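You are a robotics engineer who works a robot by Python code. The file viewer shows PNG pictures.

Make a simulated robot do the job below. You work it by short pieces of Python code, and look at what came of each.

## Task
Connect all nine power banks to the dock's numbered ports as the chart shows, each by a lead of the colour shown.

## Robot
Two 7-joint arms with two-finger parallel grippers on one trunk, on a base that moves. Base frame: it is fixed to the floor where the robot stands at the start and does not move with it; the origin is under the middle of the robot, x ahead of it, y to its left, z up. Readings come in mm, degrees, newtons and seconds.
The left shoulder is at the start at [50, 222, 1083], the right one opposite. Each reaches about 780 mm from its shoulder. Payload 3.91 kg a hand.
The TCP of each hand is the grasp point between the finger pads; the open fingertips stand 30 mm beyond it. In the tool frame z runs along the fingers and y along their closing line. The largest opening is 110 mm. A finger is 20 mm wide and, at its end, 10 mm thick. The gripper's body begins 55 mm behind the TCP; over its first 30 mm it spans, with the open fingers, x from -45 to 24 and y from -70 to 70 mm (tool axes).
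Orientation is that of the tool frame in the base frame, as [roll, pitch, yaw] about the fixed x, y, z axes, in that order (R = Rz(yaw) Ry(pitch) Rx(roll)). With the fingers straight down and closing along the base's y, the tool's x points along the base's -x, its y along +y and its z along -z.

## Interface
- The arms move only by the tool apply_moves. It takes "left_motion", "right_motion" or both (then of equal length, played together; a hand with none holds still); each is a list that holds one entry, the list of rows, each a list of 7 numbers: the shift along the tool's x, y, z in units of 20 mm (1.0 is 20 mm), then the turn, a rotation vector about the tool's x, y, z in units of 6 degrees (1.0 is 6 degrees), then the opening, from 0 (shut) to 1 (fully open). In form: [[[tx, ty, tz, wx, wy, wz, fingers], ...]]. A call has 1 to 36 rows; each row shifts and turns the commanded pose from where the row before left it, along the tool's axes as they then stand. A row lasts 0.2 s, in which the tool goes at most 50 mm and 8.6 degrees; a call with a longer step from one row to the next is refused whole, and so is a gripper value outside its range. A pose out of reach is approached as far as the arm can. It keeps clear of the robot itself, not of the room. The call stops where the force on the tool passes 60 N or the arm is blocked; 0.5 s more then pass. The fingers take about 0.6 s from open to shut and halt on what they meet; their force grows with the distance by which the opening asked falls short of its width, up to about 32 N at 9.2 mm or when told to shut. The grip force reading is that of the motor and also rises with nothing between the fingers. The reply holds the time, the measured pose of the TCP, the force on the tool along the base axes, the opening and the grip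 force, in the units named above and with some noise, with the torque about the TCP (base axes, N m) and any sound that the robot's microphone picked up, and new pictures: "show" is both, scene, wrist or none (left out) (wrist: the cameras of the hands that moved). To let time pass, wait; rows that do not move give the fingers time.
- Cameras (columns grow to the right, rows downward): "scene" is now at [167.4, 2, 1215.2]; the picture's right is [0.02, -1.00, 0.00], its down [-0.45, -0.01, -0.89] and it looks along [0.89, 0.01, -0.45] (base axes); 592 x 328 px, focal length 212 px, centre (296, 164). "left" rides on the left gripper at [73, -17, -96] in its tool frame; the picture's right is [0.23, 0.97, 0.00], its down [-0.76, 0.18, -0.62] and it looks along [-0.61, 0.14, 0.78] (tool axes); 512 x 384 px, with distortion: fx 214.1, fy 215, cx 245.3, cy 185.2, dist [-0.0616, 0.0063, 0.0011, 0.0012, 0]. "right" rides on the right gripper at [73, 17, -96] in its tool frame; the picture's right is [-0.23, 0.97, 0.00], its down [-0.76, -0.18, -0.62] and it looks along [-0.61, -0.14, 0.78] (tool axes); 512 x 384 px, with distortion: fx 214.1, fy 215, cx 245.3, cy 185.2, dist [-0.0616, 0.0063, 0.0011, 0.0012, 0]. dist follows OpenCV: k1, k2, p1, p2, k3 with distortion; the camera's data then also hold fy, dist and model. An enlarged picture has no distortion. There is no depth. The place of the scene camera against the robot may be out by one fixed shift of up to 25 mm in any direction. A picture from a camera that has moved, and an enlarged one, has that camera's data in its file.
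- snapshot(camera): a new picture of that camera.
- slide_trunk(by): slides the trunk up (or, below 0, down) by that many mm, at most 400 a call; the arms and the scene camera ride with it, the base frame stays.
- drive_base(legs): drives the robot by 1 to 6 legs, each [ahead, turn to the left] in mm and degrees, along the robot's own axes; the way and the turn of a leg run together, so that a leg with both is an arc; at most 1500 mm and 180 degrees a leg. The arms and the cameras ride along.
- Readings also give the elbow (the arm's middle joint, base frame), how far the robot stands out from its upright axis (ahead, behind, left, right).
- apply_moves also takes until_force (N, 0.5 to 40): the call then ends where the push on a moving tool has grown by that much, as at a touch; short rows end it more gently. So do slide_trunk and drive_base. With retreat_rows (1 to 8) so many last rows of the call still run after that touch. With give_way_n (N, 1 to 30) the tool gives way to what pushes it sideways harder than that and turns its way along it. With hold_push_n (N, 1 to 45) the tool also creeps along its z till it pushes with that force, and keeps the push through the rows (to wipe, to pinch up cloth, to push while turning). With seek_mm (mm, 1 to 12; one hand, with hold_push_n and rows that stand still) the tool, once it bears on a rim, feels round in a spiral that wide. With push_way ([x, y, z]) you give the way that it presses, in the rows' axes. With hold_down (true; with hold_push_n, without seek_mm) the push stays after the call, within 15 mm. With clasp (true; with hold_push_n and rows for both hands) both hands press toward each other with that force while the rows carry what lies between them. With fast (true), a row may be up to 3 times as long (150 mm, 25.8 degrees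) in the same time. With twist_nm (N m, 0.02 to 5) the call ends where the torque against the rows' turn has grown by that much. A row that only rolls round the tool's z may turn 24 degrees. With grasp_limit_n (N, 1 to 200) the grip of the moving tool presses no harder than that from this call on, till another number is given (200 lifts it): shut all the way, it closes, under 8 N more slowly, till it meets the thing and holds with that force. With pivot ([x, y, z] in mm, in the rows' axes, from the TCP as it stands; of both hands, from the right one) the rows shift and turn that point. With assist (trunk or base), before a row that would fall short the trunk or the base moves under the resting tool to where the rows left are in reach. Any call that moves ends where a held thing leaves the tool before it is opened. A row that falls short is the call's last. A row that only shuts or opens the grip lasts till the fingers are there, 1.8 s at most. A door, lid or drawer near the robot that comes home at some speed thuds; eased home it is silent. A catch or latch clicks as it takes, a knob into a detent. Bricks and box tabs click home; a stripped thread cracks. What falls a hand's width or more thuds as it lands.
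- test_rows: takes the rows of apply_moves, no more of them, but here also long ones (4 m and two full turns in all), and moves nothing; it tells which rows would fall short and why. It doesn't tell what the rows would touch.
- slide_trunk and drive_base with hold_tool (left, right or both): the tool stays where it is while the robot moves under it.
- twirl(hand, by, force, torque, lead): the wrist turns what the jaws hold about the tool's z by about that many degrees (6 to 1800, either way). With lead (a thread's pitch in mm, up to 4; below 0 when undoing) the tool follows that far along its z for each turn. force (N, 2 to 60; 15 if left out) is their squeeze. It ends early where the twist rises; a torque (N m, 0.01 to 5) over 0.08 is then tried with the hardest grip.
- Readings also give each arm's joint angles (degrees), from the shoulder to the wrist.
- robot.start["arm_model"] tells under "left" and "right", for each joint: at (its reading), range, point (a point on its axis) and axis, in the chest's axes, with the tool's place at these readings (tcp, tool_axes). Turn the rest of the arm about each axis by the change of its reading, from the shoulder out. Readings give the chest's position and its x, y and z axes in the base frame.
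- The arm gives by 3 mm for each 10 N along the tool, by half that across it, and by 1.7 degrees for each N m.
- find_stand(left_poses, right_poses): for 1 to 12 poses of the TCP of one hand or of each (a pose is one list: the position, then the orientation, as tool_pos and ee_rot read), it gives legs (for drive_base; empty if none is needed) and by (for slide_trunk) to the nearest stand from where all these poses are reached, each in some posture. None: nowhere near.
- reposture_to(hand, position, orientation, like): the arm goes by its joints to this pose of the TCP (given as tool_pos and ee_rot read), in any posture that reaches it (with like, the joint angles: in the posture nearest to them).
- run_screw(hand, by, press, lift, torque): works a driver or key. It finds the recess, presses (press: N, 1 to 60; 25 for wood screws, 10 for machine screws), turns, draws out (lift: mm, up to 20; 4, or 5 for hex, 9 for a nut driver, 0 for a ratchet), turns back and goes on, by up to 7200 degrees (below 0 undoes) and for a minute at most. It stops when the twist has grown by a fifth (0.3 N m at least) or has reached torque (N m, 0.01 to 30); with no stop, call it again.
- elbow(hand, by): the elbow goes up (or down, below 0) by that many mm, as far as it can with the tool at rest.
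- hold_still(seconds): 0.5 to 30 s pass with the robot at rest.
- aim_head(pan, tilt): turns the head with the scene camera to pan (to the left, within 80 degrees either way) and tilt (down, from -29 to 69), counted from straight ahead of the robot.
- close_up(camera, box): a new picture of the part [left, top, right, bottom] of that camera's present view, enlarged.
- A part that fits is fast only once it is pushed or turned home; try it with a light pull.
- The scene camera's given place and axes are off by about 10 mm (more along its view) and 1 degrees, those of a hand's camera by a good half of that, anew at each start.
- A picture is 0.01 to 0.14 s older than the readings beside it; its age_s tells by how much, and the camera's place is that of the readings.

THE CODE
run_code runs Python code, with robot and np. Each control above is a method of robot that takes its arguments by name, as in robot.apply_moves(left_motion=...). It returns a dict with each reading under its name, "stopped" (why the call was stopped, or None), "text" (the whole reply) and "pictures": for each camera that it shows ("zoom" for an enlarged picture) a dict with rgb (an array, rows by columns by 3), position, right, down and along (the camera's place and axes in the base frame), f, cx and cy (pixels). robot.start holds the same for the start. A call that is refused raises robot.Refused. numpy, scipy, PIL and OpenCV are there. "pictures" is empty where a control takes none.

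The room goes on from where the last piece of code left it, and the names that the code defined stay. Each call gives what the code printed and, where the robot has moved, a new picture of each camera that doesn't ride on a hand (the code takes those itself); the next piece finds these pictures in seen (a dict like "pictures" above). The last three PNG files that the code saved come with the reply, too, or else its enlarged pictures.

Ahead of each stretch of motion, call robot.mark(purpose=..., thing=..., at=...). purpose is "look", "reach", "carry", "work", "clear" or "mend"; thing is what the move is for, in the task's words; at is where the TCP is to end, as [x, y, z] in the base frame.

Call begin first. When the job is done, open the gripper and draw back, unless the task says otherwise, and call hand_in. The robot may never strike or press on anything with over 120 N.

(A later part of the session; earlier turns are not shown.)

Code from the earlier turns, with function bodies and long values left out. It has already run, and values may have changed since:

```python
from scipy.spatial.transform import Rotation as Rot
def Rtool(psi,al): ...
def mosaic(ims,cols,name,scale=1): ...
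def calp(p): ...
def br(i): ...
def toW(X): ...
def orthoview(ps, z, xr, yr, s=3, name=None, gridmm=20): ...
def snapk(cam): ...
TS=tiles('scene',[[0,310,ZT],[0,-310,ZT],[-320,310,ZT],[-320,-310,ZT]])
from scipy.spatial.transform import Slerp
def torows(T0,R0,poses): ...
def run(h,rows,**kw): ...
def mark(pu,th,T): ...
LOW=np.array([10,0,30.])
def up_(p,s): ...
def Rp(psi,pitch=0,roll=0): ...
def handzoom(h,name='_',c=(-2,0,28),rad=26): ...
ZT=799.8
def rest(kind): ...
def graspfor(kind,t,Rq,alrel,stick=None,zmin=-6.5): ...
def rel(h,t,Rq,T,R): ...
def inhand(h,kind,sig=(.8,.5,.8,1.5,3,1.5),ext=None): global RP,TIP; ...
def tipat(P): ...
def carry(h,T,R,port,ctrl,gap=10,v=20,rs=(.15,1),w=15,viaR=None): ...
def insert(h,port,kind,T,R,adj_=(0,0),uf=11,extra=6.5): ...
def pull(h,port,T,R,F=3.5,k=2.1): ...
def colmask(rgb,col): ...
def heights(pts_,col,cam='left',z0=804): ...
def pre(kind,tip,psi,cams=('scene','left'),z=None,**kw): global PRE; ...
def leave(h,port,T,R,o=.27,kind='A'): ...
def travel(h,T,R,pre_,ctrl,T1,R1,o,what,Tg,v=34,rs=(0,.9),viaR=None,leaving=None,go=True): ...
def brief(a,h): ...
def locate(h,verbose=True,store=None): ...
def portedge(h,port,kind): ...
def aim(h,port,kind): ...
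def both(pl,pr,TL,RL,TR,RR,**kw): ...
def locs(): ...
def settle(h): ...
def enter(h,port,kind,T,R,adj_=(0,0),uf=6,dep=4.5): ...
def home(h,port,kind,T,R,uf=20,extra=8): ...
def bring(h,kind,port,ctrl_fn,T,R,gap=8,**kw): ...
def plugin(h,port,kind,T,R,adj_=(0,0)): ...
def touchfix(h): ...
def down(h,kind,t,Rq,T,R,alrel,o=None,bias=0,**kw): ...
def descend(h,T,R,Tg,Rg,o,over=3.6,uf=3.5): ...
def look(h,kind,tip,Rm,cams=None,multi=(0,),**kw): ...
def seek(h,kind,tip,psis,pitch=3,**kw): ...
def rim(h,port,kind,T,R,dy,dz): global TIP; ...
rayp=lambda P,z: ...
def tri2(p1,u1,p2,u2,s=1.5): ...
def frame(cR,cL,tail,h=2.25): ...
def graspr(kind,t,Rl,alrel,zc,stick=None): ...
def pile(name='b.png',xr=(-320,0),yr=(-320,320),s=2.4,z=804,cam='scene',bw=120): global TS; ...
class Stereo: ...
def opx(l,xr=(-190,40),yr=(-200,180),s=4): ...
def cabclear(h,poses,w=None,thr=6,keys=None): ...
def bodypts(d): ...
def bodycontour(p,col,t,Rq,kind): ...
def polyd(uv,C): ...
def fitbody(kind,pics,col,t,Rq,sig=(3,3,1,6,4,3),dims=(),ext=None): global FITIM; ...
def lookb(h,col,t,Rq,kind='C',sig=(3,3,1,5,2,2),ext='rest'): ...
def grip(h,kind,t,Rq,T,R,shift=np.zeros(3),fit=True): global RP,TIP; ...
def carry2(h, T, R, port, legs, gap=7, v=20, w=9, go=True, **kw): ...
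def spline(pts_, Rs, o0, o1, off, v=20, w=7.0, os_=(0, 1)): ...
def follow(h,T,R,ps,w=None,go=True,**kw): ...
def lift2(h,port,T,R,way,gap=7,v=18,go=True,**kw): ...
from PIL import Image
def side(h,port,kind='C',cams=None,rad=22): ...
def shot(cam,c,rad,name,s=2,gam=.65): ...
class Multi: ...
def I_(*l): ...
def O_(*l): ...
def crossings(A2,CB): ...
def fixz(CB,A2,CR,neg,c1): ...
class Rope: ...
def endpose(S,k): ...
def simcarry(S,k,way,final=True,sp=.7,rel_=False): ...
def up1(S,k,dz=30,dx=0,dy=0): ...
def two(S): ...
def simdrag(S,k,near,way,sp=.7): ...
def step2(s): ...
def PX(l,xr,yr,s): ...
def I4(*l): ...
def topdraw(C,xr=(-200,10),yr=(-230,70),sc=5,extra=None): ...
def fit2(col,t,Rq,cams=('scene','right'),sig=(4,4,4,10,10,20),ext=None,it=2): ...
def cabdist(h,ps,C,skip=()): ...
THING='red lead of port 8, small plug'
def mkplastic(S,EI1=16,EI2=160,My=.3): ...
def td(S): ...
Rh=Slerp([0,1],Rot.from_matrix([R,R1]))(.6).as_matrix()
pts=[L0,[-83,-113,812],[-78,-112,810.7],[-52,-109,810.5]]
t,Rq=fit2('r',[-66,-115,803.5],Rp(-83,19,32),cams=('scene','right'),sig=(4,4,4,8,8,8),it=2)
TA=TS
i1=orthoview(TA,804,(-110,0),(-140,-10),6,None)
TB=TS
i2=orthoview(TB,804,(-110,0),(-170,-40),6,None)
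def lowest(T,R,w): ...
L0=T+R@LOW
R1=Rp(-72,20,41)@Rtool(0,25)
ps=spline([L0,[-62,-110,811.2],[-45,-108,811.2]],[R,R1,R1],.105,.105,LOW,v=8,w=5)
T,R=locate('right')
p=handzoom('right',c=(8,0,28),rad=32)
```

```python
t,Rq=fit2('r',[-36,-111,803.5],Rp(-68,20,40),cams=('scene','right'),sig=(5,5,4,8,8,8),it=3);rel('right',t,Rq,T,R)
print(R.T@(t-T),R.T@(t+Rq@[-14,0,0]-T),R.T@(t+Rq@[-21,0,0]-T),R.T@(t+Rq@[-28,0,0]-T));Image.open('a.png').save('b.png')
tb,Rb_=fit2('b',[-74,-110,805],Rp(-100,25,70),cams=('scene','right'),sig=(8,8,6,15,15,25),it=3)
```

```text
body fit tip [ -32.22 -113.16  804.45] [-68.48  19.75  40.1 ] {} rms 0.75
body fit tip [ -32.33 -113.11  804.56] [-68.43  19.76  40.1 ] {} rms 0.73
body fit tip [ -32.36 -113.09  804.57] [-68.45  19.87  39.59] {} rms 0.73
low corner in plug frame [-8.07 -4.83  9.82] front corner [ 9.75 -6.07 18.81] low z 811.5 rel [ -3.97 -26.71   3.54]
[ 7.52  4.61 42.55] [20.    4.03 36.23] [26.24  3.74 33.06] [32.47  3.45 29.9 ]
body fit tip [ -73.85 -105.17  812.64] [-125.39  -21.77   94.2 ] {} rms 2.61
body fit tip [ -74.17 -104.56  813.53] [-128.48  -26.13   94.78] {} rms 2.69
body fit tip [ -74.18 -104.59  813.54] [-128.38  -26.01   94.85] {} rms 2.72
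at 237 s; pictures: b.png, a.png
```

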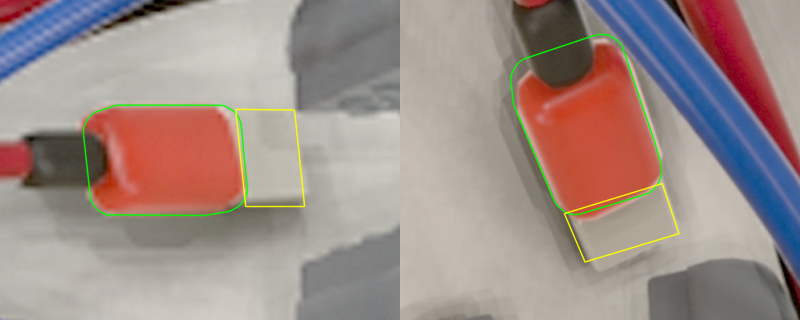

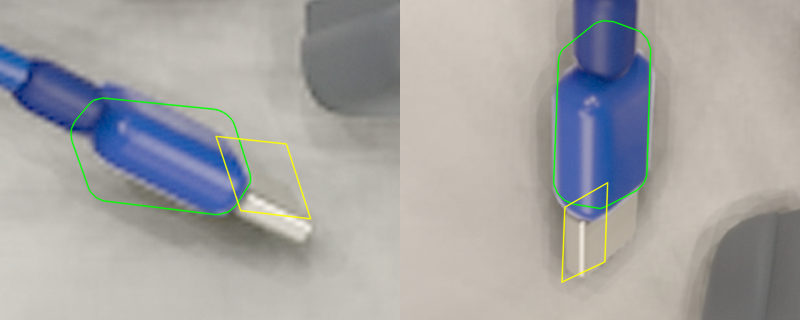

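```python
L0=T+R@LOW;R2_=Rp(-82,19,23)@Rtool(0,18)
Rh=Slerp([0,1],Rot.from_matrix([R,R2_]))(.5).as_matrix()
ps=spline([L0,[-74,-111,817],[-92,-104,829]],[R,Rh,R2_],.105,[.105,.13,.2],LOW,v=11,w=5)
mark('mend',THING+', lying under three leads',np.array([-85,-100,840.]))
a=follow('right',T,R,ps)
T,R=locate('right');print(T+R@LOW);locs()
t,Rq=fit2('r',[-66,-115,804],Rp(-81,19,32),cams=('scene','right'),sig=(5,5,4,8,8,8),it=2);rel('right',t,Rq,T,R)
p=handzoom('right',c=(10,0,38),rad=42);Image.fromarray(br(up_(p,1.7))).save('b.png');shot('scene',[-80,-80,825],45,'c.png',1.7)
```

```text
clearance {('fing', 'table'): (3.6, 0)} of 4
right t=237.8 TCP [-103.9 -112.4  857.3] psi -89.9 al -2.5 roll 21.6 F [-0.5 -0.6  0.3] grip 22.3 0.0 q [89, 35, -112, 100, -117, 58, -14] | 
locate right [] corr [0. 0. 0. 0. 0. 0.] res 0.0 TCP [-103.67 -112.04  856.48]
[ -92.89 -100.75  828.97]
scene corr [-0.1   0.23 -0.05 -0.   -0.01  0.  ] 6
body fit tip [ -69.83 -113.5   807.88] [-88.19   1.75  24.5 ] {} rms 2.32
body fit tip [ -70.07 -113.35  808.48] [-89.18  -0.76  24.4 ] {} rms 2.30
low corner in plug frame [-12.65 -12.08  28.16] front corner [  7.32 -12.42  27.18] low z 829.0 rel [-1.    2.83 -2.94]
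at 238 s; pictures: scene, a.png, b.png, c.png
```

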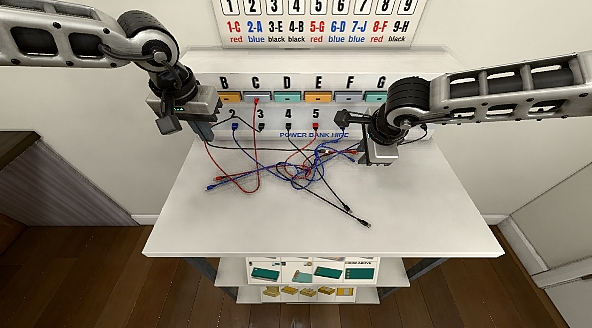

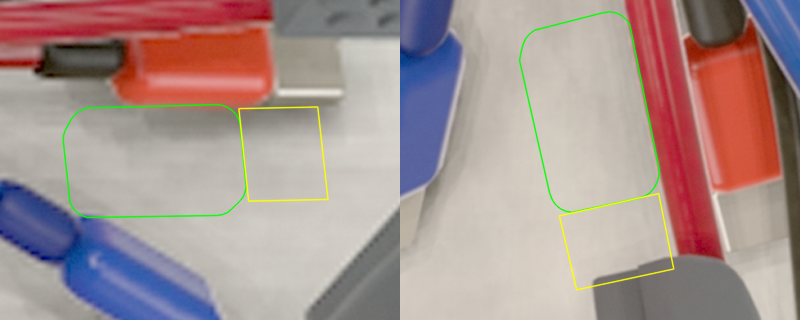

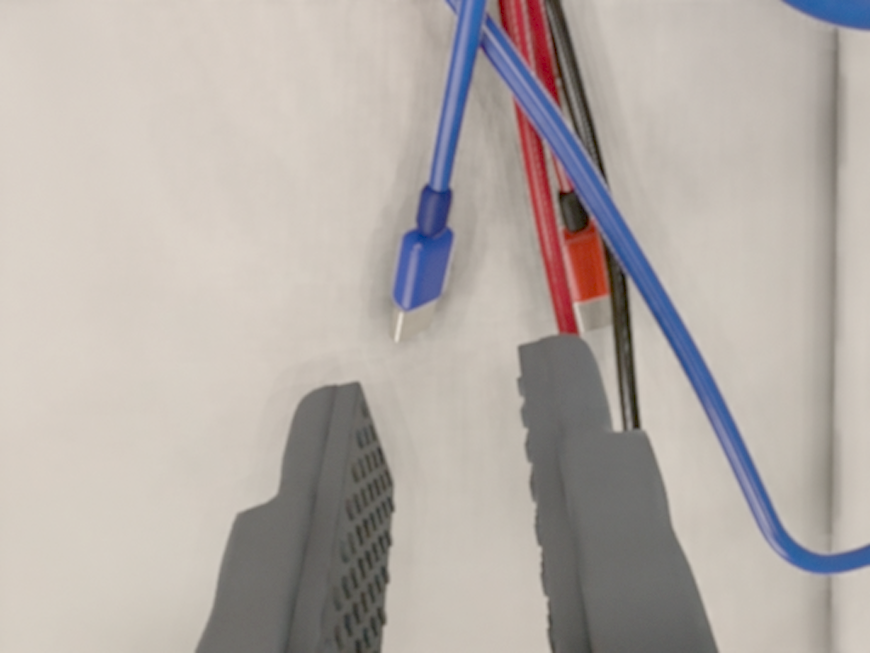

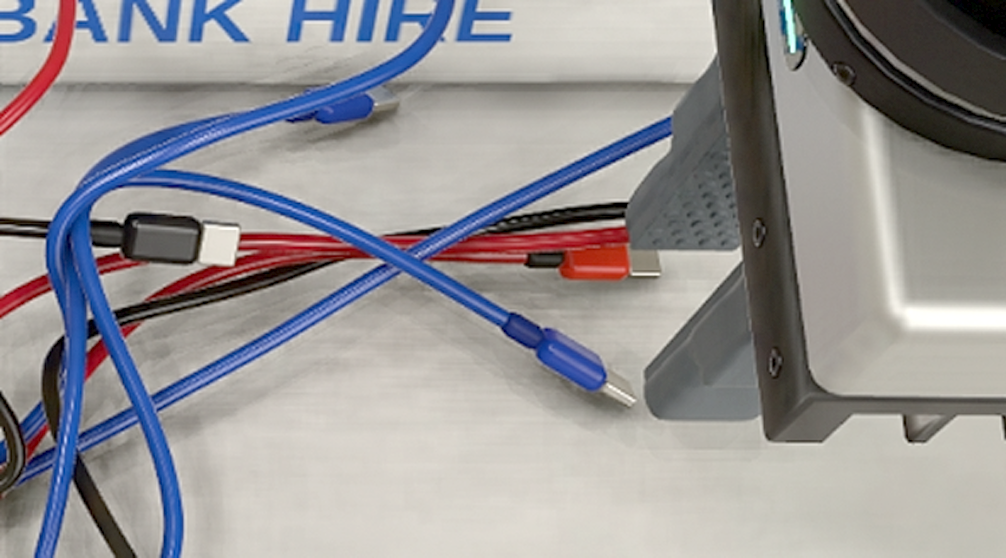

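```python
xr=(-110,-10);yr=(-135,-35)
i1=pile(None,xr,yr,7,804,'scene',50);TA=TS
i2=pile(None,xr,yr,7,804,'right',100);TB=TS
mosaic([i1,i2],2,'a.png');print(toW(calp(TA[0])['position']),toW(calp(TB[0])['position']))
```

```text
[-459.97   49.92 1217.66] [-123.97  -45.9   951.72]
at 238 s; pictures: a.png
```

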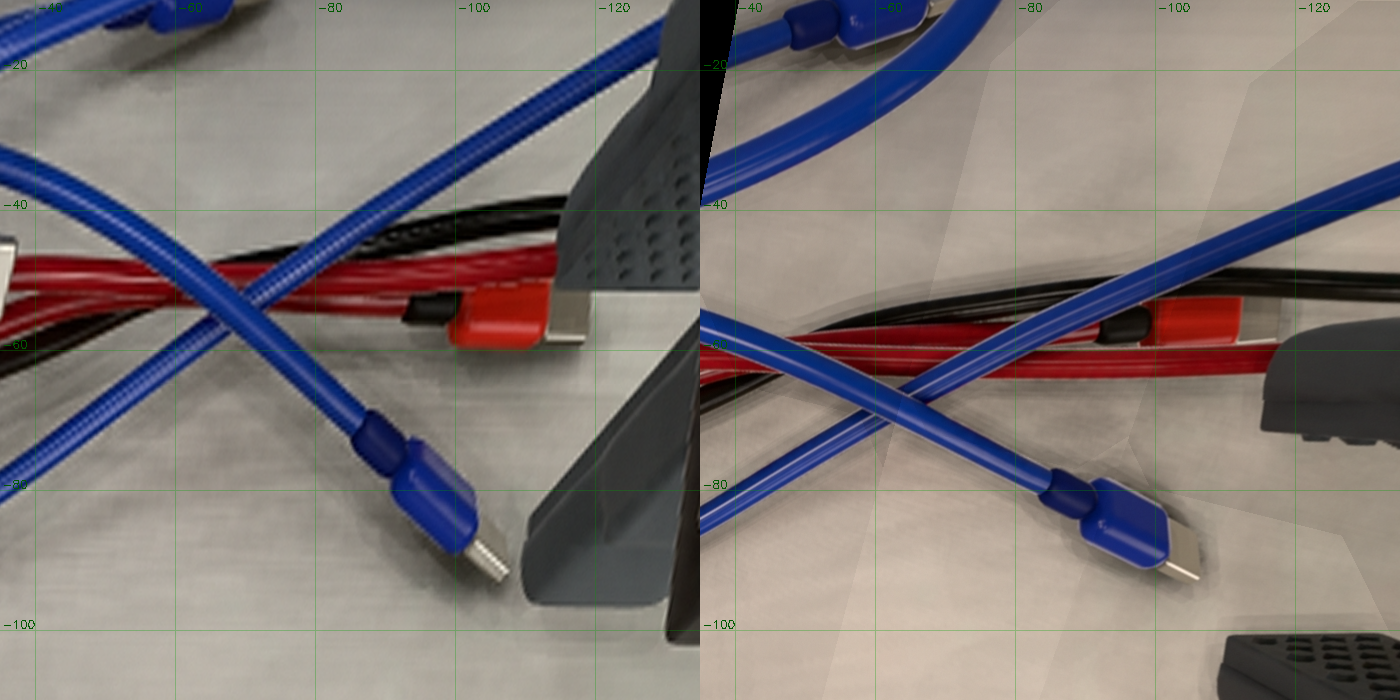

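```python
L0=T+R@LOW
ps=spline([L0,[-80,-99,826.8],[-65,-96,826.5],[-62,-96,819]],[R]*4,.2,.2,LOW,v=8,w=5)
a=follow('right',T,R,ps)
T,R=locate('right');print(T+R@LOW);locs()
i1=pile(None,xr,yr,7,804,'scene',50);TA=TS
i2=pile(None,xr,yr,7,804,'right',100);TB=TS
mosaic([i1,i2],2,'a.png');print(toW(calp(TA[0])['position']),toW(calp(TB[0])['position']))
p=handzoom('right',c=(6,0,36),rad=36);Image.fromarray(br(up_(p,1.7))).save('b.png')
```

```text
clearance {('fing', 'table'): (11.5, 4)} of 5
right t=239.1 TCP [ -72.9 -108.9  844.5] psi -89.8 al -2.4 roll 21.6 F [0.3 0.2 0.6] grip 22.2 0.1 q [87, 31, -111, 90, -114, 56, -20] | 
locate right [] corr [0. 0. 0. 0. 0. 0.] res 0.0 TCP [ -73.07 -109.2   844.5 ]
[-62.23 -97.96 817.  ]
scene corr [ 0.05  0.06  0.31 -0.   -0.   -0.  ] 5
[-459.71   49.61 1217.5 ] [-93.14 -42.96 939.73]
at 239 s; pictures: scene, a.png, b.png
```

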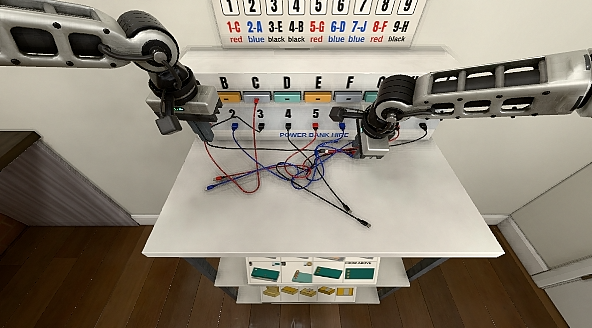

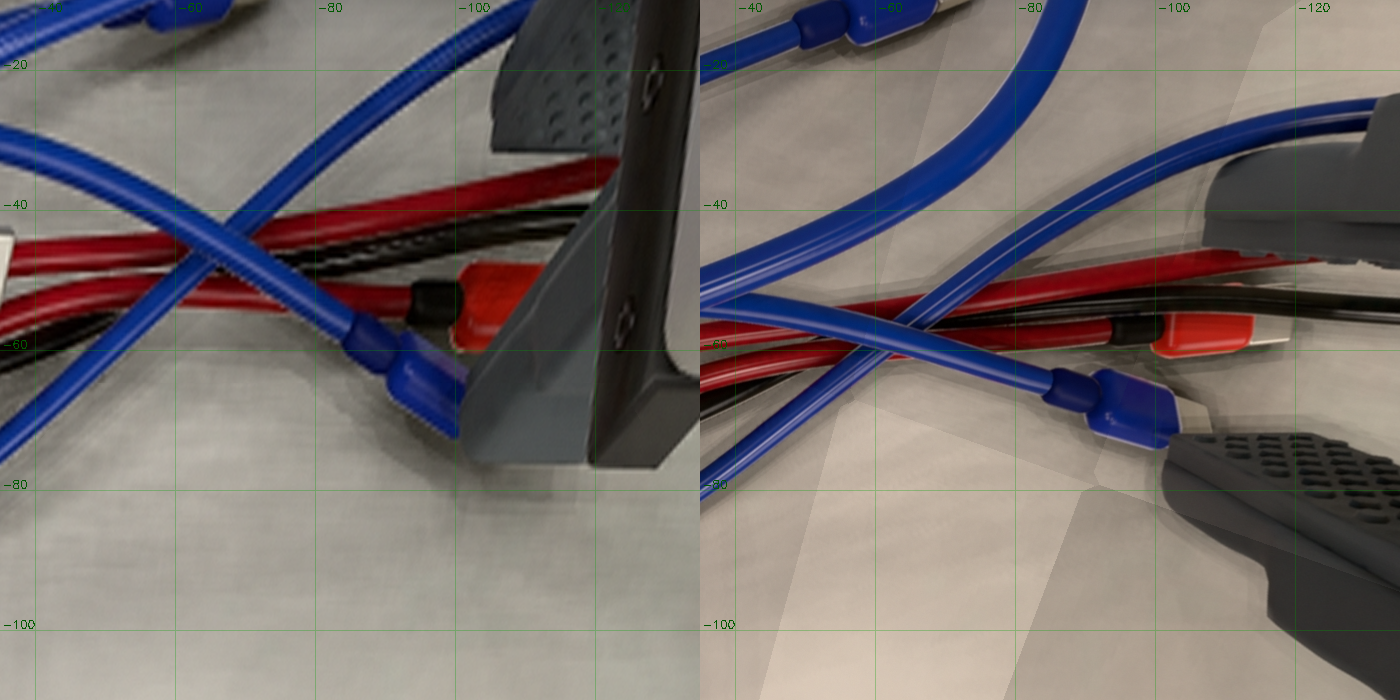

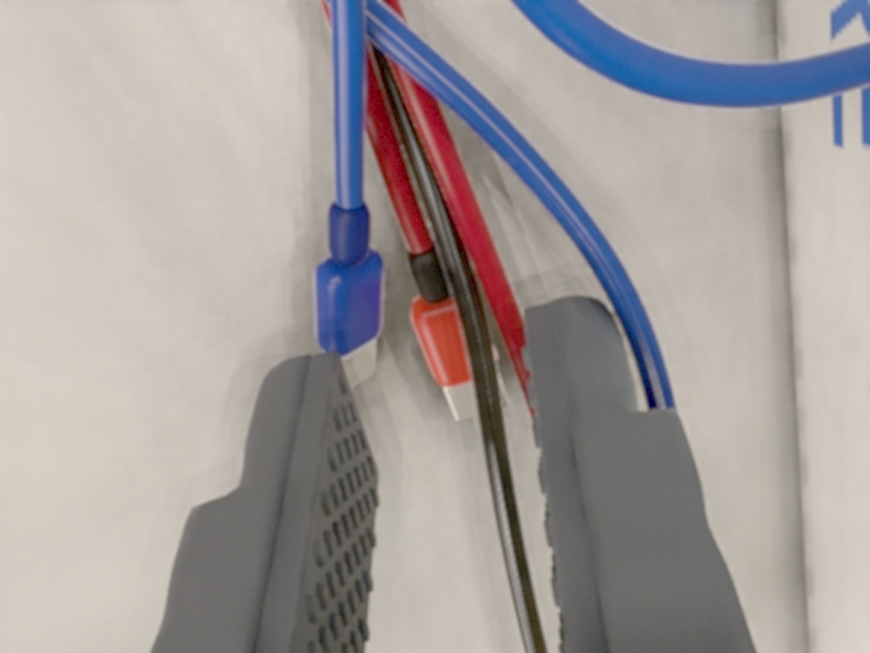

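```python
L0=T+R@LOW;R3_=Rp(-86,0,15)@Rtool(0,0)
ps=spline([L0,[-58.5,-109,813],[-56.3,-111,805.6],[-56.5,-105,805.3]],[R,Slerp([0,1],Rot.from_matrix([R,R3_]))(.5).as_matrix(),R3_,R3_],.2,[.2,.16,.125,.125],LOW,v=6,w=4)
print([round(lowest(a,b,o*110),1) for a,b,o in ps]);a=follow('right',T,R,ps)
T,R=locate('right');print(T+R@LOW);locs()
p=handzoom('right',c=(8,0,30),rad=30);Image.fromarray(br(up_(p,1.7))).save('b.png');shot('scene',[-65,-90,815],35,'c.png',1.5)
```

```text
[np.float64(8.7), np.float64(6.6), np.float64(1.4), np.float64(1.1)]
clearance {('fing', 'table'): (1.9, 3), ('body', 'banks'): (11.9, 2)} of 4
right t=240.2 TCP [ -64.  -115.8  835.3] psi -85.9 al 0.3 roll 15.4 F [-0.1 -0.4  0.8] grip 13.8 0.1 q [86, 28, -111, 82, -105, 58, -32] | 
locate right [] corr [0. 0. 0. 0. 0. 0.] res 0.0 TCP [ -64.12 -114.52  833.86]
[ -56.8  -104.1   804.91]
scene corr [-0.05  0.15  0.1  -0.   -0.   -0.01] 5
at 240 s; pictures: scene, b.png, c.png
```

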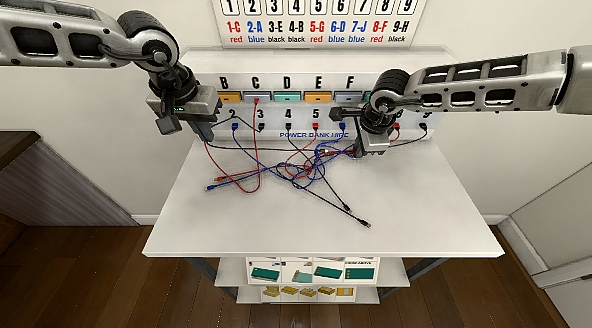

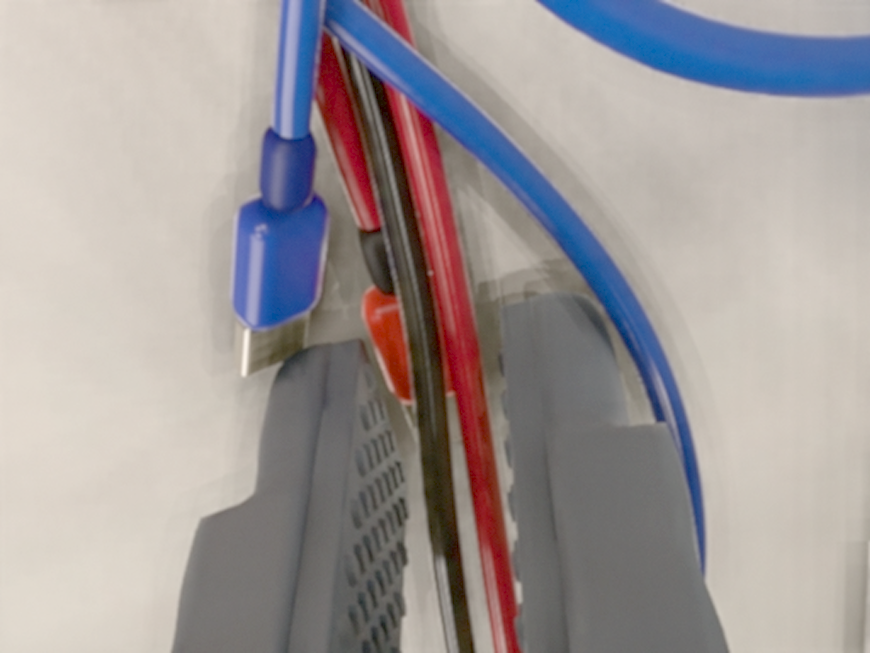

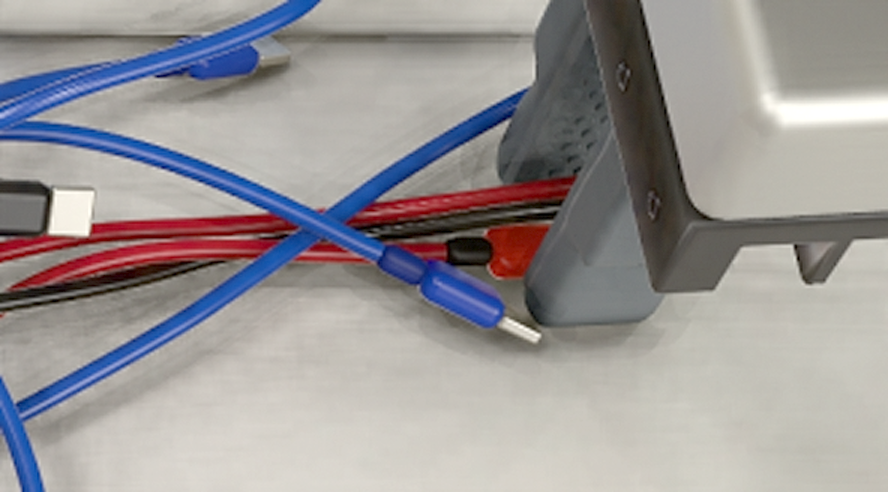

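```python
T1=T-R[:,1]*1.0+[0,0,-.5]
run('right',torows(T,R,[(T1,R,0)]));T=T1;L0=T+R@LOW
R4=Rp(-108,0,4)@Rtool(0,14);Rm_=Slerp([0,1],Rot.from_matrix([R,R4]))([.25,.65]).as_matrix()
ps=spline([L0,[-68,-121,808],[-92,-146,807],[-112,-164,802.3]],[R,Rm_[0],Rm_[1],R4],0,0,LOW,v=9,w=5)
print([round(lowest(a,b,9),1) for a,b,o in ps])
mark('mend',THING+', pulled out from under the leads',ps[-1][0]);a=follow('right',T,R,ps,9,until_force=7)
T,R=locate('right');print(T+R@LOW);locs()
xr=(-200,10);yr=(-260,110);pile('a.png',xr,yr,3.5,804,'scene',80);TA=TS
Image.fromarray(up_(snapk('right'),2)).save('b.png')
```

```text
right t=241.1 TCP [ -63.7 -114.3  834. ] psi -85.8 al 0.4 roll 15.1 F [ 0.5 -1.   1.2] grip 8.3 32.3 q [86, 28, -111, 82, -104, 59, -33] | 
[np.float64(2.4), np.float64(4.5), np.float64(5.3), np.float64(5.5), np.float64(5.4), np.float64(5.2), np.float64(4.2), np.float64(2.8), np.float64(1.5)]
clearance {('fing', 'table'): (2.3, 8)} of 9
right t=244.4 TCP [-114.4 -165.   835.9] psi -108.1 al 13.9 roll 3.8 F [1.4 2.3 1.1] grip 8.3 32.2 q [88, 27, -113, 82, -96, 78, -14] | 
locate right [] corr [0. 0. 0. 0. 0. 0.] res 0.0 TCP [-115.19 -164.69  835.99]
[-112.44 -162.91  804.54]
scene corr [-0.03  0.15 -0.05 -0.    0.   -0.01] 5
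at 246 s; pictures: scene, a.png, b.png
```

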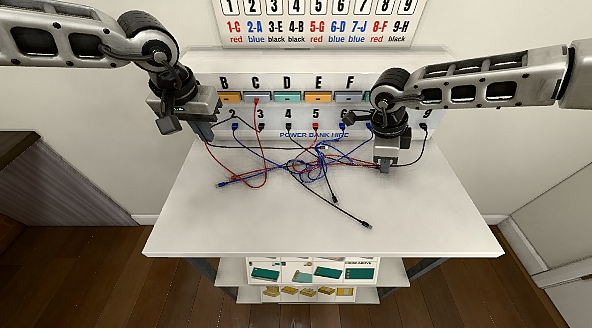

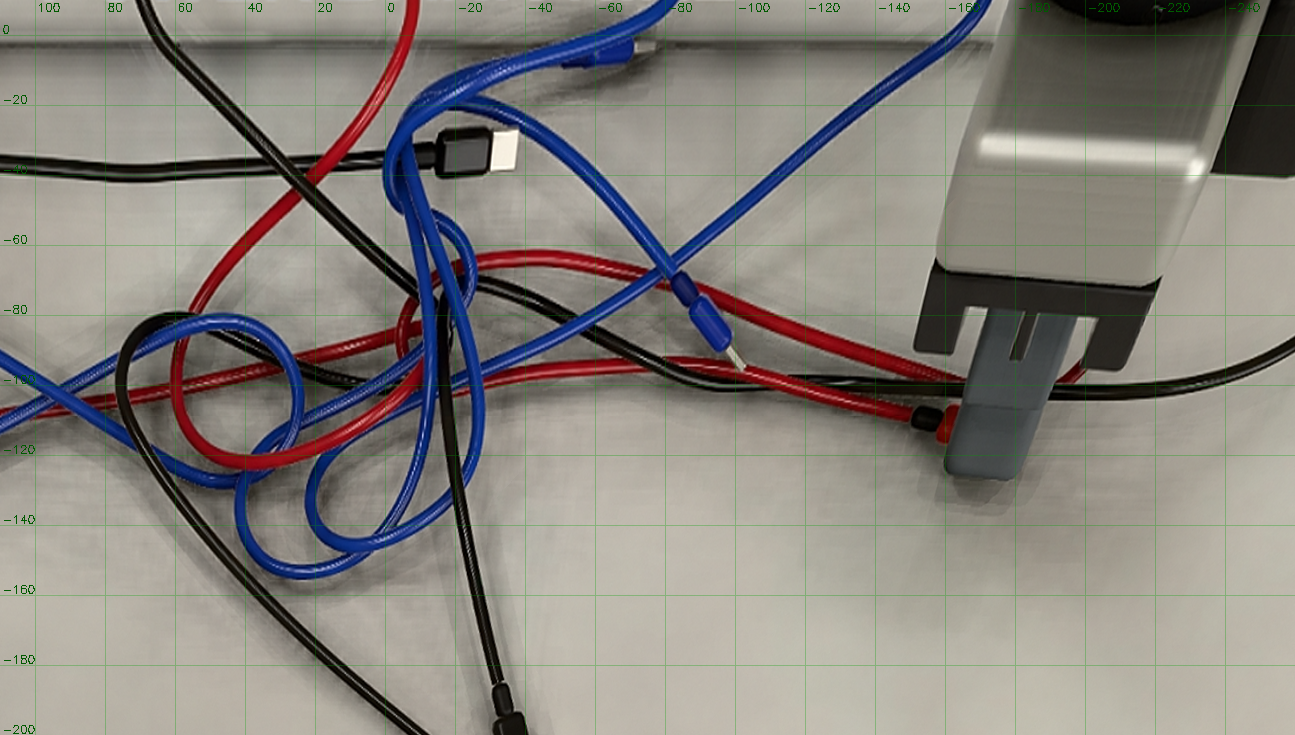

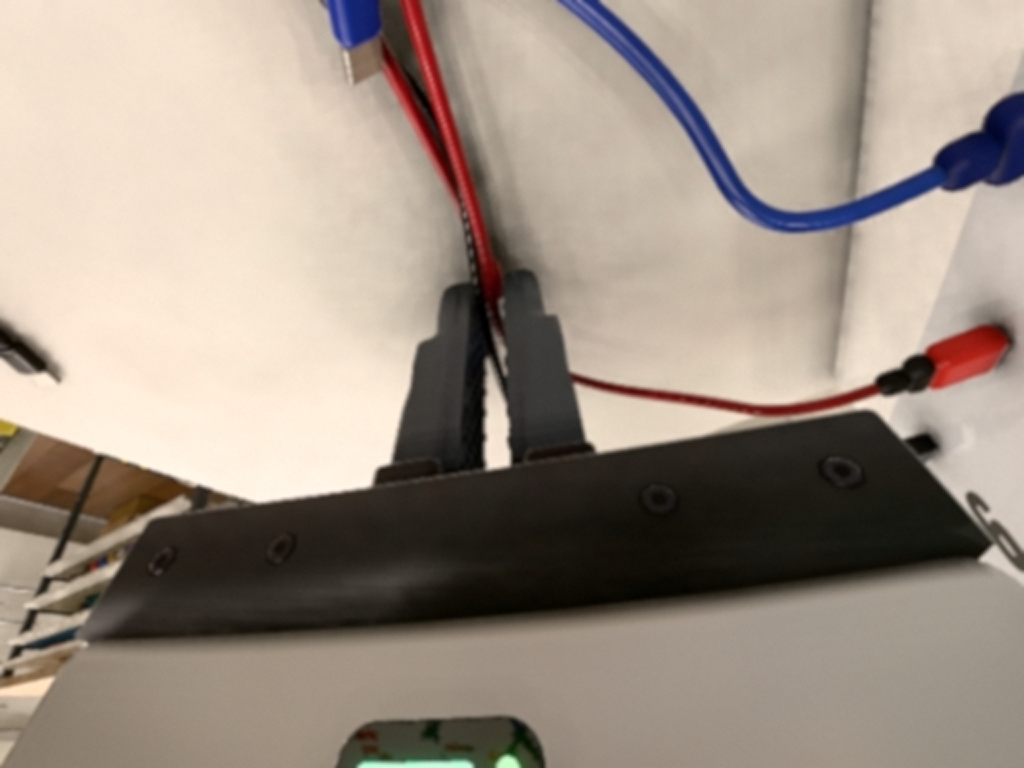

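```python
y=R[:,1]
ps=[(T+y*2+[0,0,-.5],R,.15),(T+y*9+[0,0,0],R,.3),(T+y*16+[0,0,.3],R,.43)]
a=follow('right',T,R,ps)
T,R=locate('right');print(T+R@LOW);locs()
xr=(-150,-40);yr=(-210,-90)
i1=pile(None,xr,yr,6,804,'scene',50);TA=TS
i2=pile(None,xr,yr,6,804,'right',100);TB=TS
mosaic([i1,i2],2,'a.png');print(toW(calp(TA[0])['position']),toW(calp(TB[0])['position']))
Image.fromarray(up_(snapk('right'),2)).save('b.png')
```

```text
clearance {('fing', 'table'): (4.0, 0)} of 3
right t=246.5 TCP [ -98.3 -171.3  837.3] psi -108.1 al 13.9 roll 3.7 F [-0.2  0.  -0.1] grip 47.4 0.0 q [87, 26, -112, 77, -95, 78, -18] | 
locate right [] corr [0. 0. 0. 0. 0. 0.] res 0.0 TCP [ -98.42 -170.03  837.65]
[ -95.7  -168.31  806.19]
scene corr [ 0.06  0.08  0.24 -0.   -0.   -0.  ] 5
[-459.72   49.68 1217.54] [-59.58 -87.49 912.05]
at 247 s; pictures: scene, a.png, b.png
```

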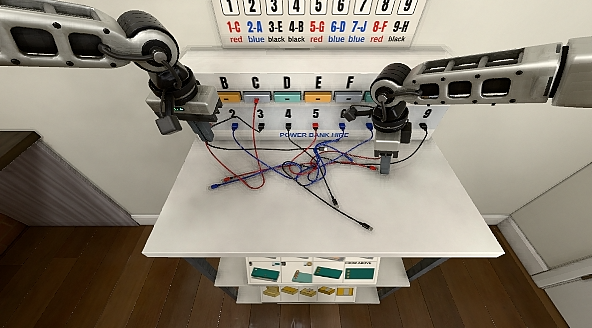

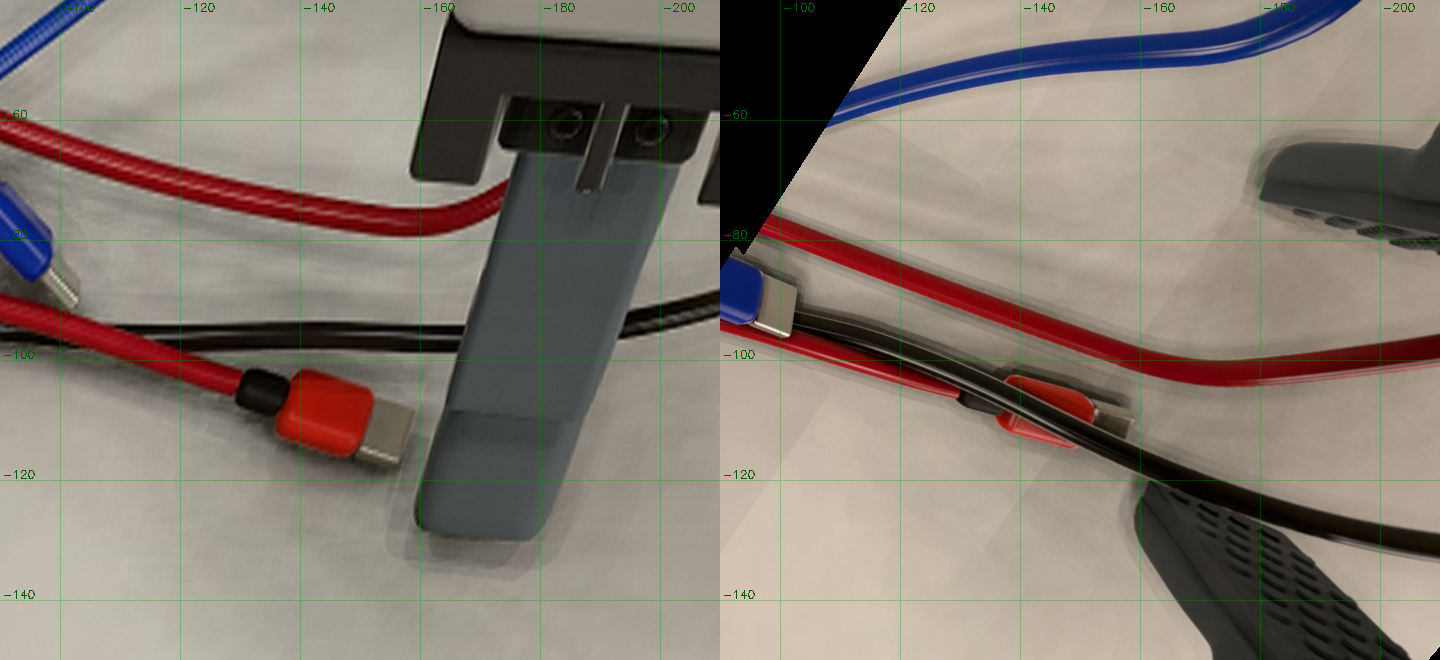

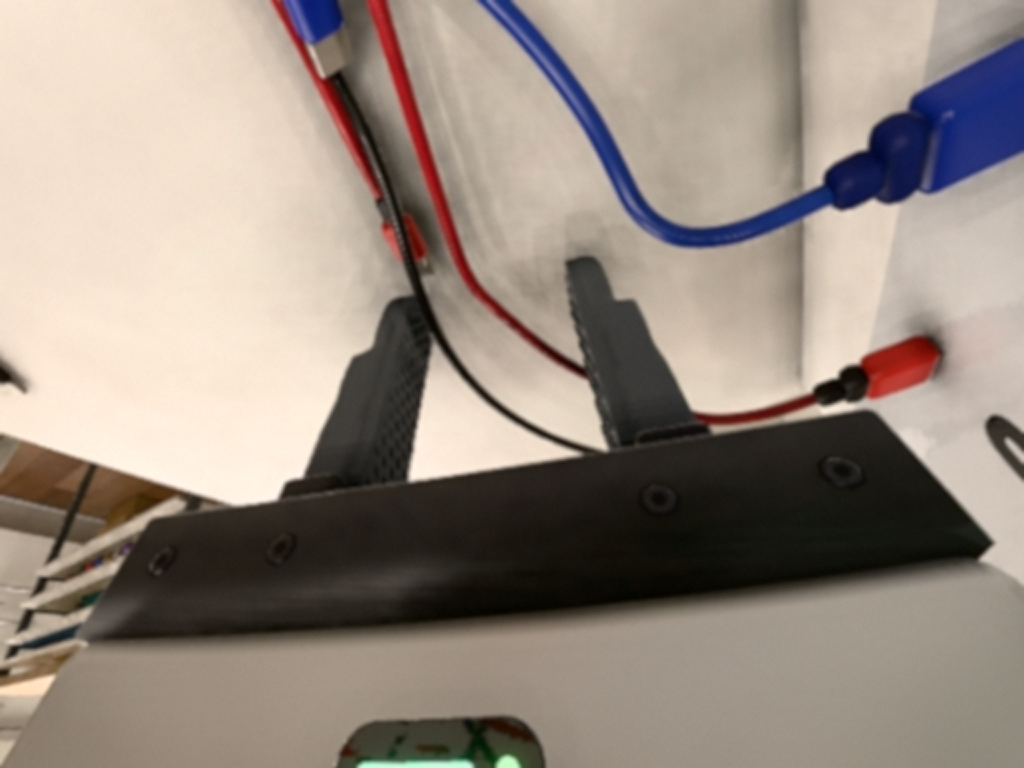

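```python
L0=T+R@LOW;R5=Rp(-90,0,12)@Rtool(0,12)
ps=spline([L0,[-70,-168,806]],[R,R5],.43,.13,LOW,v=6,w=4)
print([round(lowest(a,b,o*110),1) for a,b,o in ps])
mark('mend','black lead of port 9, lying over the small red plug',ps[-1][0]);a=follow('right',T,R,ps)
T,R=locate('right');print(T+R@LOW);locs()
xr=(-150,-20);yr=(-200,-60)
i1=pile(None,xr,yr,5,804,'scene',50);TA=TS
i2=pile(None,xr,yr,5,804,'right',100);TB=TS
mosaic([i1,i2],2,'a.png');print(toW(calp(TA[0])['position']),toW(calp(TB[0])['position']))
Image.fromarray(up_(snapk('right'),2)).save('b.png')
```

```text
[np.float64(3.7), np.float64(3.1), np.float64(2.6), np.float64(2.4), np.float64(2.6)]
clearance {('fing', 'table'): (3.2, 3)} of 5
right t=248.4 TCP [ -76.3 -172.7  838. ] psi -90.1 al 12.3 roll 11.8 F [-0.7  0.6  0.1] grip 14.4 0.1 q [89, 29, -116, 83, -105, 68, -28] | 
locate right [] corr [0. 0. 0. 0. 0. 0.] res 0.0 TCP [ -76.7  -172.99  836.66]
[ -70.23 -169.6   805.89]
scene corr [-0.05  0.2  -0.02 -0.    0.   -0.  ] 5
[-460.04   49.7  1219.65] [-76.26 -84.66 914.48]
at 249 s; pictures: scene, a.png, b.png
```

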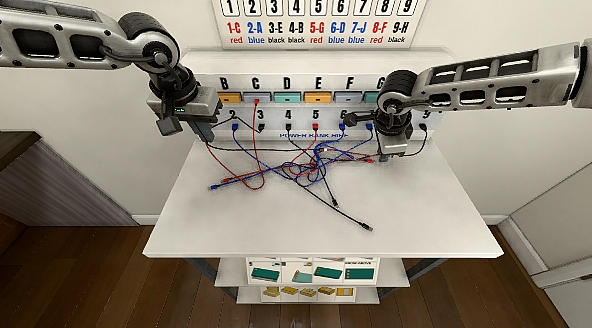

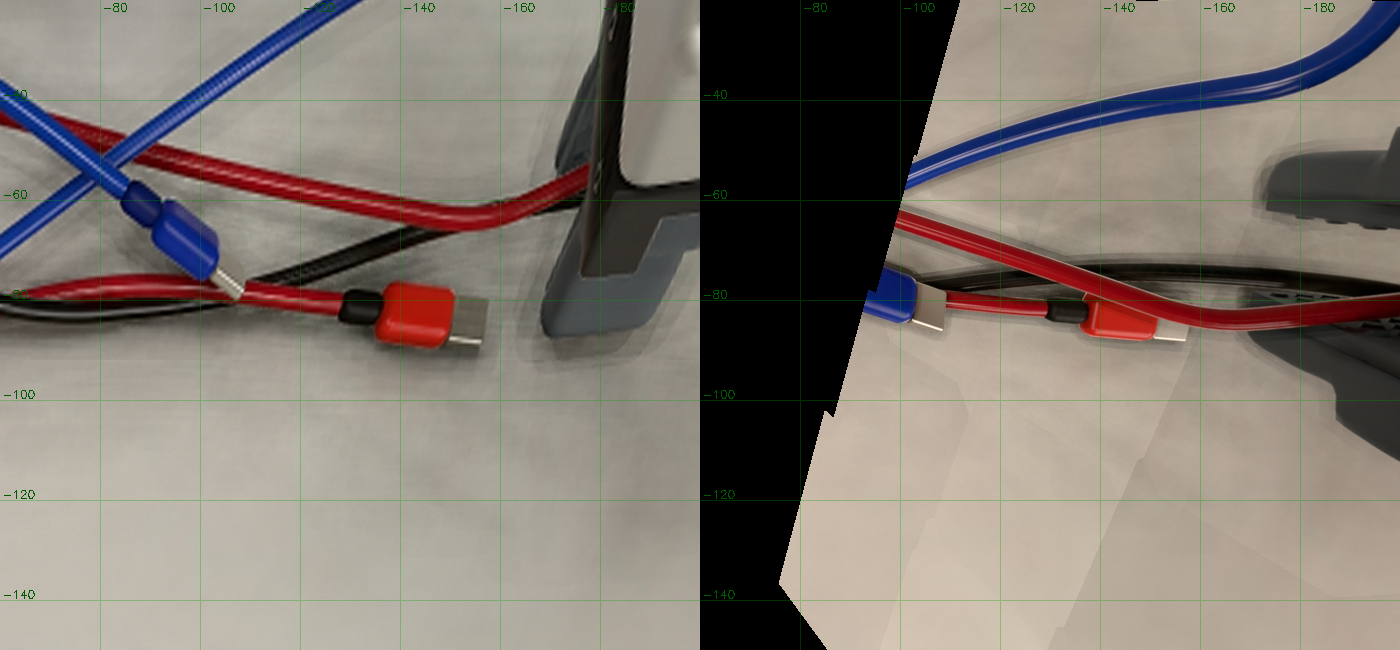

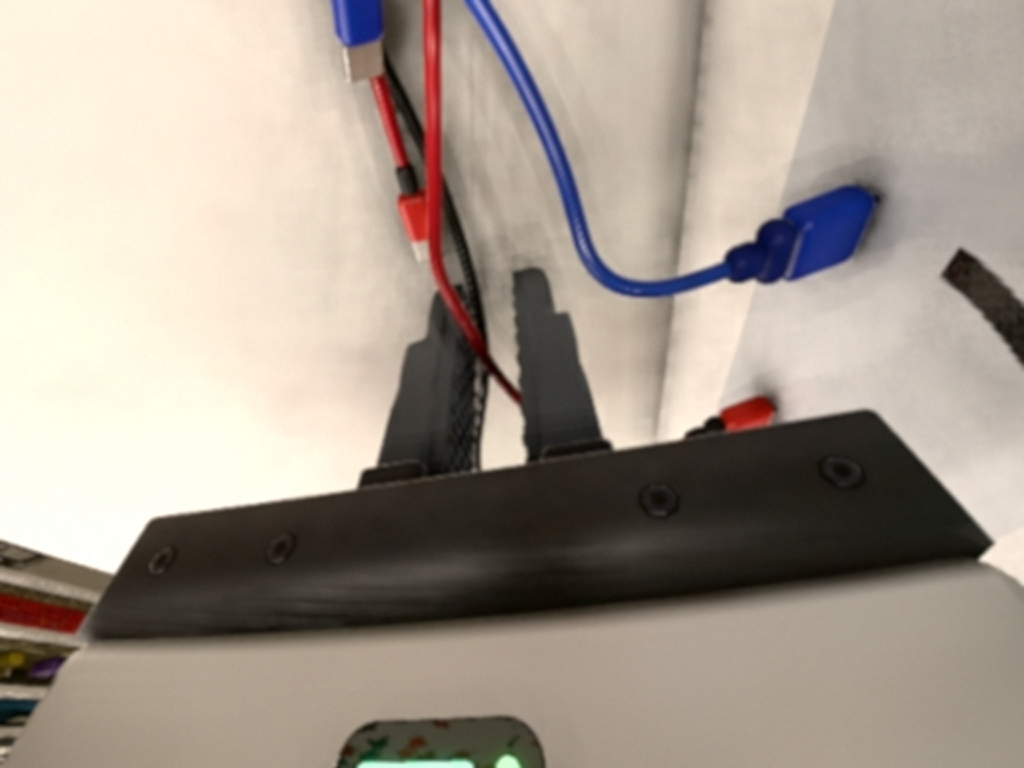

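```python
L0=T+R@LOW;R6=Rp(-92,0,20)@Rtool(0,4)
ps=spline([L0,L0+[-3,0,3],[-78,-168,822],[-95,-156,834],[-112,-140,822]],[R,R,R,Slerp([0,1],Rot.from_matrix([R,R6]))(.6).as_matrix(),R6],.13,[.13,.3,.3,.2,.15],LOW,v=10,w=5)
print([round(lowest(a,b,o*110),1) for a,b,o in ps])
mark('reach',THING,np.array([-90,-140,835.]));a=follow('right',T,R,ps)
T,R=locate('right');print(T+R@LOW);locs()
i1=pile(None,xr,yr,5,804,'scene',50);TA=TS
i2=pile(None,xr,yr,5,804,'right',100);TB=TS
mosaic([i1,i2],2,'a.png');print(toW(calp(TA[0])['position']),toW(calp(TB[0])['position']))
Image.fromarray(up_(snapk('right'),2)).save('b.png')
```

```text
[np.float64(6.2), np.float64(15.7), np.float64(23.2), np.float64(28.0), np.float64(26.6), np.float64(21.7), np.float64(16.0)]
clearance {('fing', 'table'): (7.0, 0)} of 7
right t=250.6 TCP [-122.  -146.5  849.9] psi -92.1 al 3.5 roll 20.2 F [ 0.7 -0.6  0.6] grip 16.8 0.1 q [90, 37, -115, 103, -118, 64, -10] | 
locate right [] corr [0. 0. 0. 0. 0. 0.] res 0.0 TCP [-122.86 -147.22  850.5 ]
[-112.11 -139.52  821.77]
scene corr [ 0.05  0.12  0.16 -0.    0.   -0.01] 6
[-459.81   49.69 1219.56] [-135.23  -70.82  939.2 ]
at 251 s; pictures: scene, a.png, b.png
```

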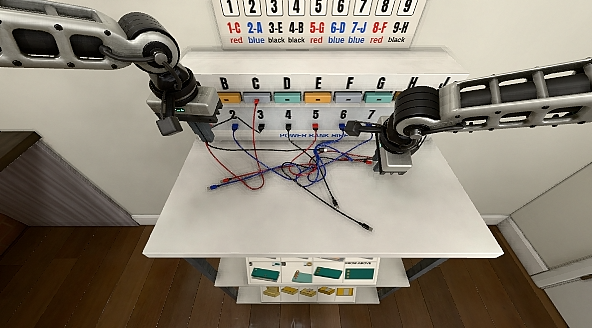

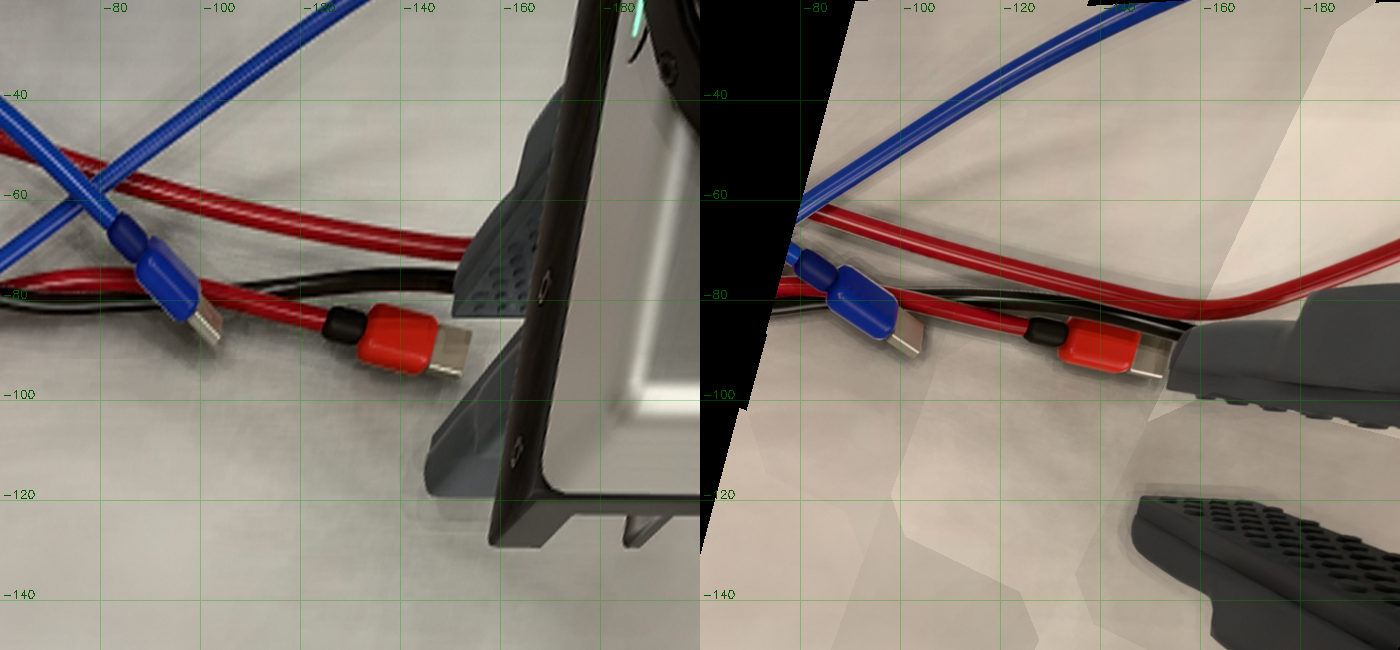

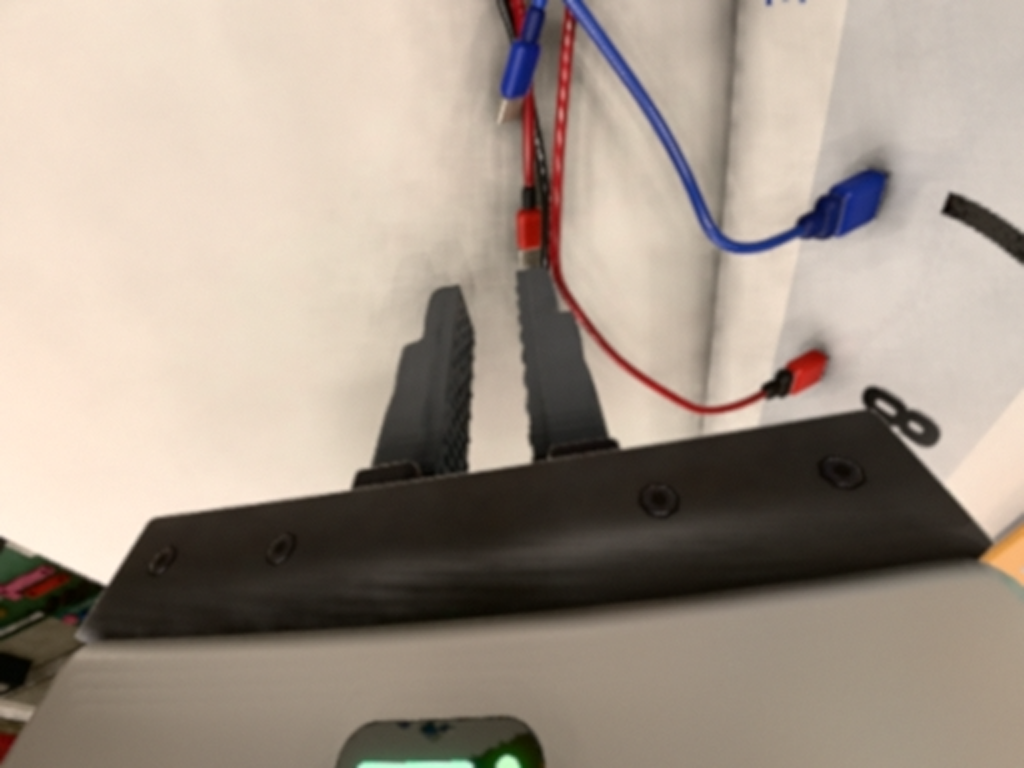

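```python
t,Rq=fit2('r',[-91,-153,804],Rp(-100,12,25),cams=('scene','right'),sig=(4,4,3,8,8,10),it=3);rel('right',t,Rq,T,R)
e=Rot.from_matrix(Rq).as_euler('ZYX',degrees=True);Rl=Rp(e[0],e[1],18)
for zc in(-4,-3,-2):
    Tg,Rg=graspr('C',t,Rl,17,zc);print(zc,Tg+Rg@LOW,lowest(Tg,Rg,14),lowest(Tg,Rg,9))
```

```text
body fit tip [ -91.95 -152.26  804.65] [-99.59   5.6   15.97] {} rms 0.48
body fit tip [ -91.98 -152.27  804.7 ] [-99.8    5.29  15.98] {} rms 0.48
body fit tip [ -91.95 -152.26  804.7 ] [-99.6    5.42  15.93] {} rms 0.49
low corner in plug frame [-10.77 -16.73  21.55] front corner [  8.87 -13.79  23.89] low z 821.8 rel [ 8.52 -6.72  3.52]
-4 [ -86.07 -124.89  803.53] -1.5002151543238824 -0.7311299507025524
-3 [ -86.39 -124.93  804.48] -0.5534148063757129 0.2156703972456171
-2 [ -86.71 -124.97  805.42] 0.3933855415725702 1.1624707451939003
at 251 s; pictures: a.png
```

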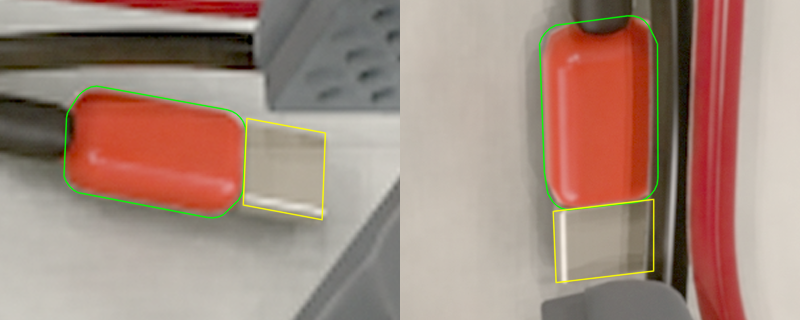

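```python
Rl=Rp(e[0],e[1],16);Tg,Rg=graspr('C',t,Rl,12,-2.8);Lg=Tg+Rg@LOW;L0=T+R@LOW;print(Lg);yv=Rp(e[0])[:,1]
ps=spline([L0,Lg-yv*21+[0,0,12.5],Lg-yv*8+[0,0,11],Lg-yv*.5+[0,0,4.3],Lg],[R,Rg,Rg,Rg,Rg],.15,[.15,.13,.13,.13,.13],LOW,v=4.5,w=4)
print([round(lowest(a,b,o*110),1) for a,b,o in ps]);mark('reach',THING,Tg);a=follow('right',T,R,ps)
T,R=locate('right');print(T+R@LOW);locs()
p=handzoom('right',c=(4,0,30),rad=26);Image.fromarray(br(up_(p,1.7))).save('b.png');shot('scene',[-85,-115,812],30,'c.png',1.5)
```

```text
[ -86.47 -124.49  804.68]
[np.float64(15.1), np.float64(14.4), np.float64(13.7), np.float64(13.0), np.float64(12.5), np.float64(12.0), np.float64(11.4), np.float64(9.7), np.float64(6.4), np.float64(3.2), np.float64(0.2)]
clearance {('fing', 'table'): (1.0, 10)} of 11
right t=253.1 TCP [ -97.  -128.9  834.9] psi -100.6 al 6.4 roll 16.1 F [-0.1 -0.1  0.8] grip 14.7 0.1 q [87, 28, -113, 89, -111, 69, -8] | 
locate right [] corr [0. 0. 0. 0. 0. 0.] res 0.0 TCP [ -96.11 -129.9   833.59]
[ -86.43 -124.94  803.89]
scene corr [-0.08  0.13 -0.14 -0.   -0.    0.01] 5
at 253 s; pictures: scene, b.png, c.png
```

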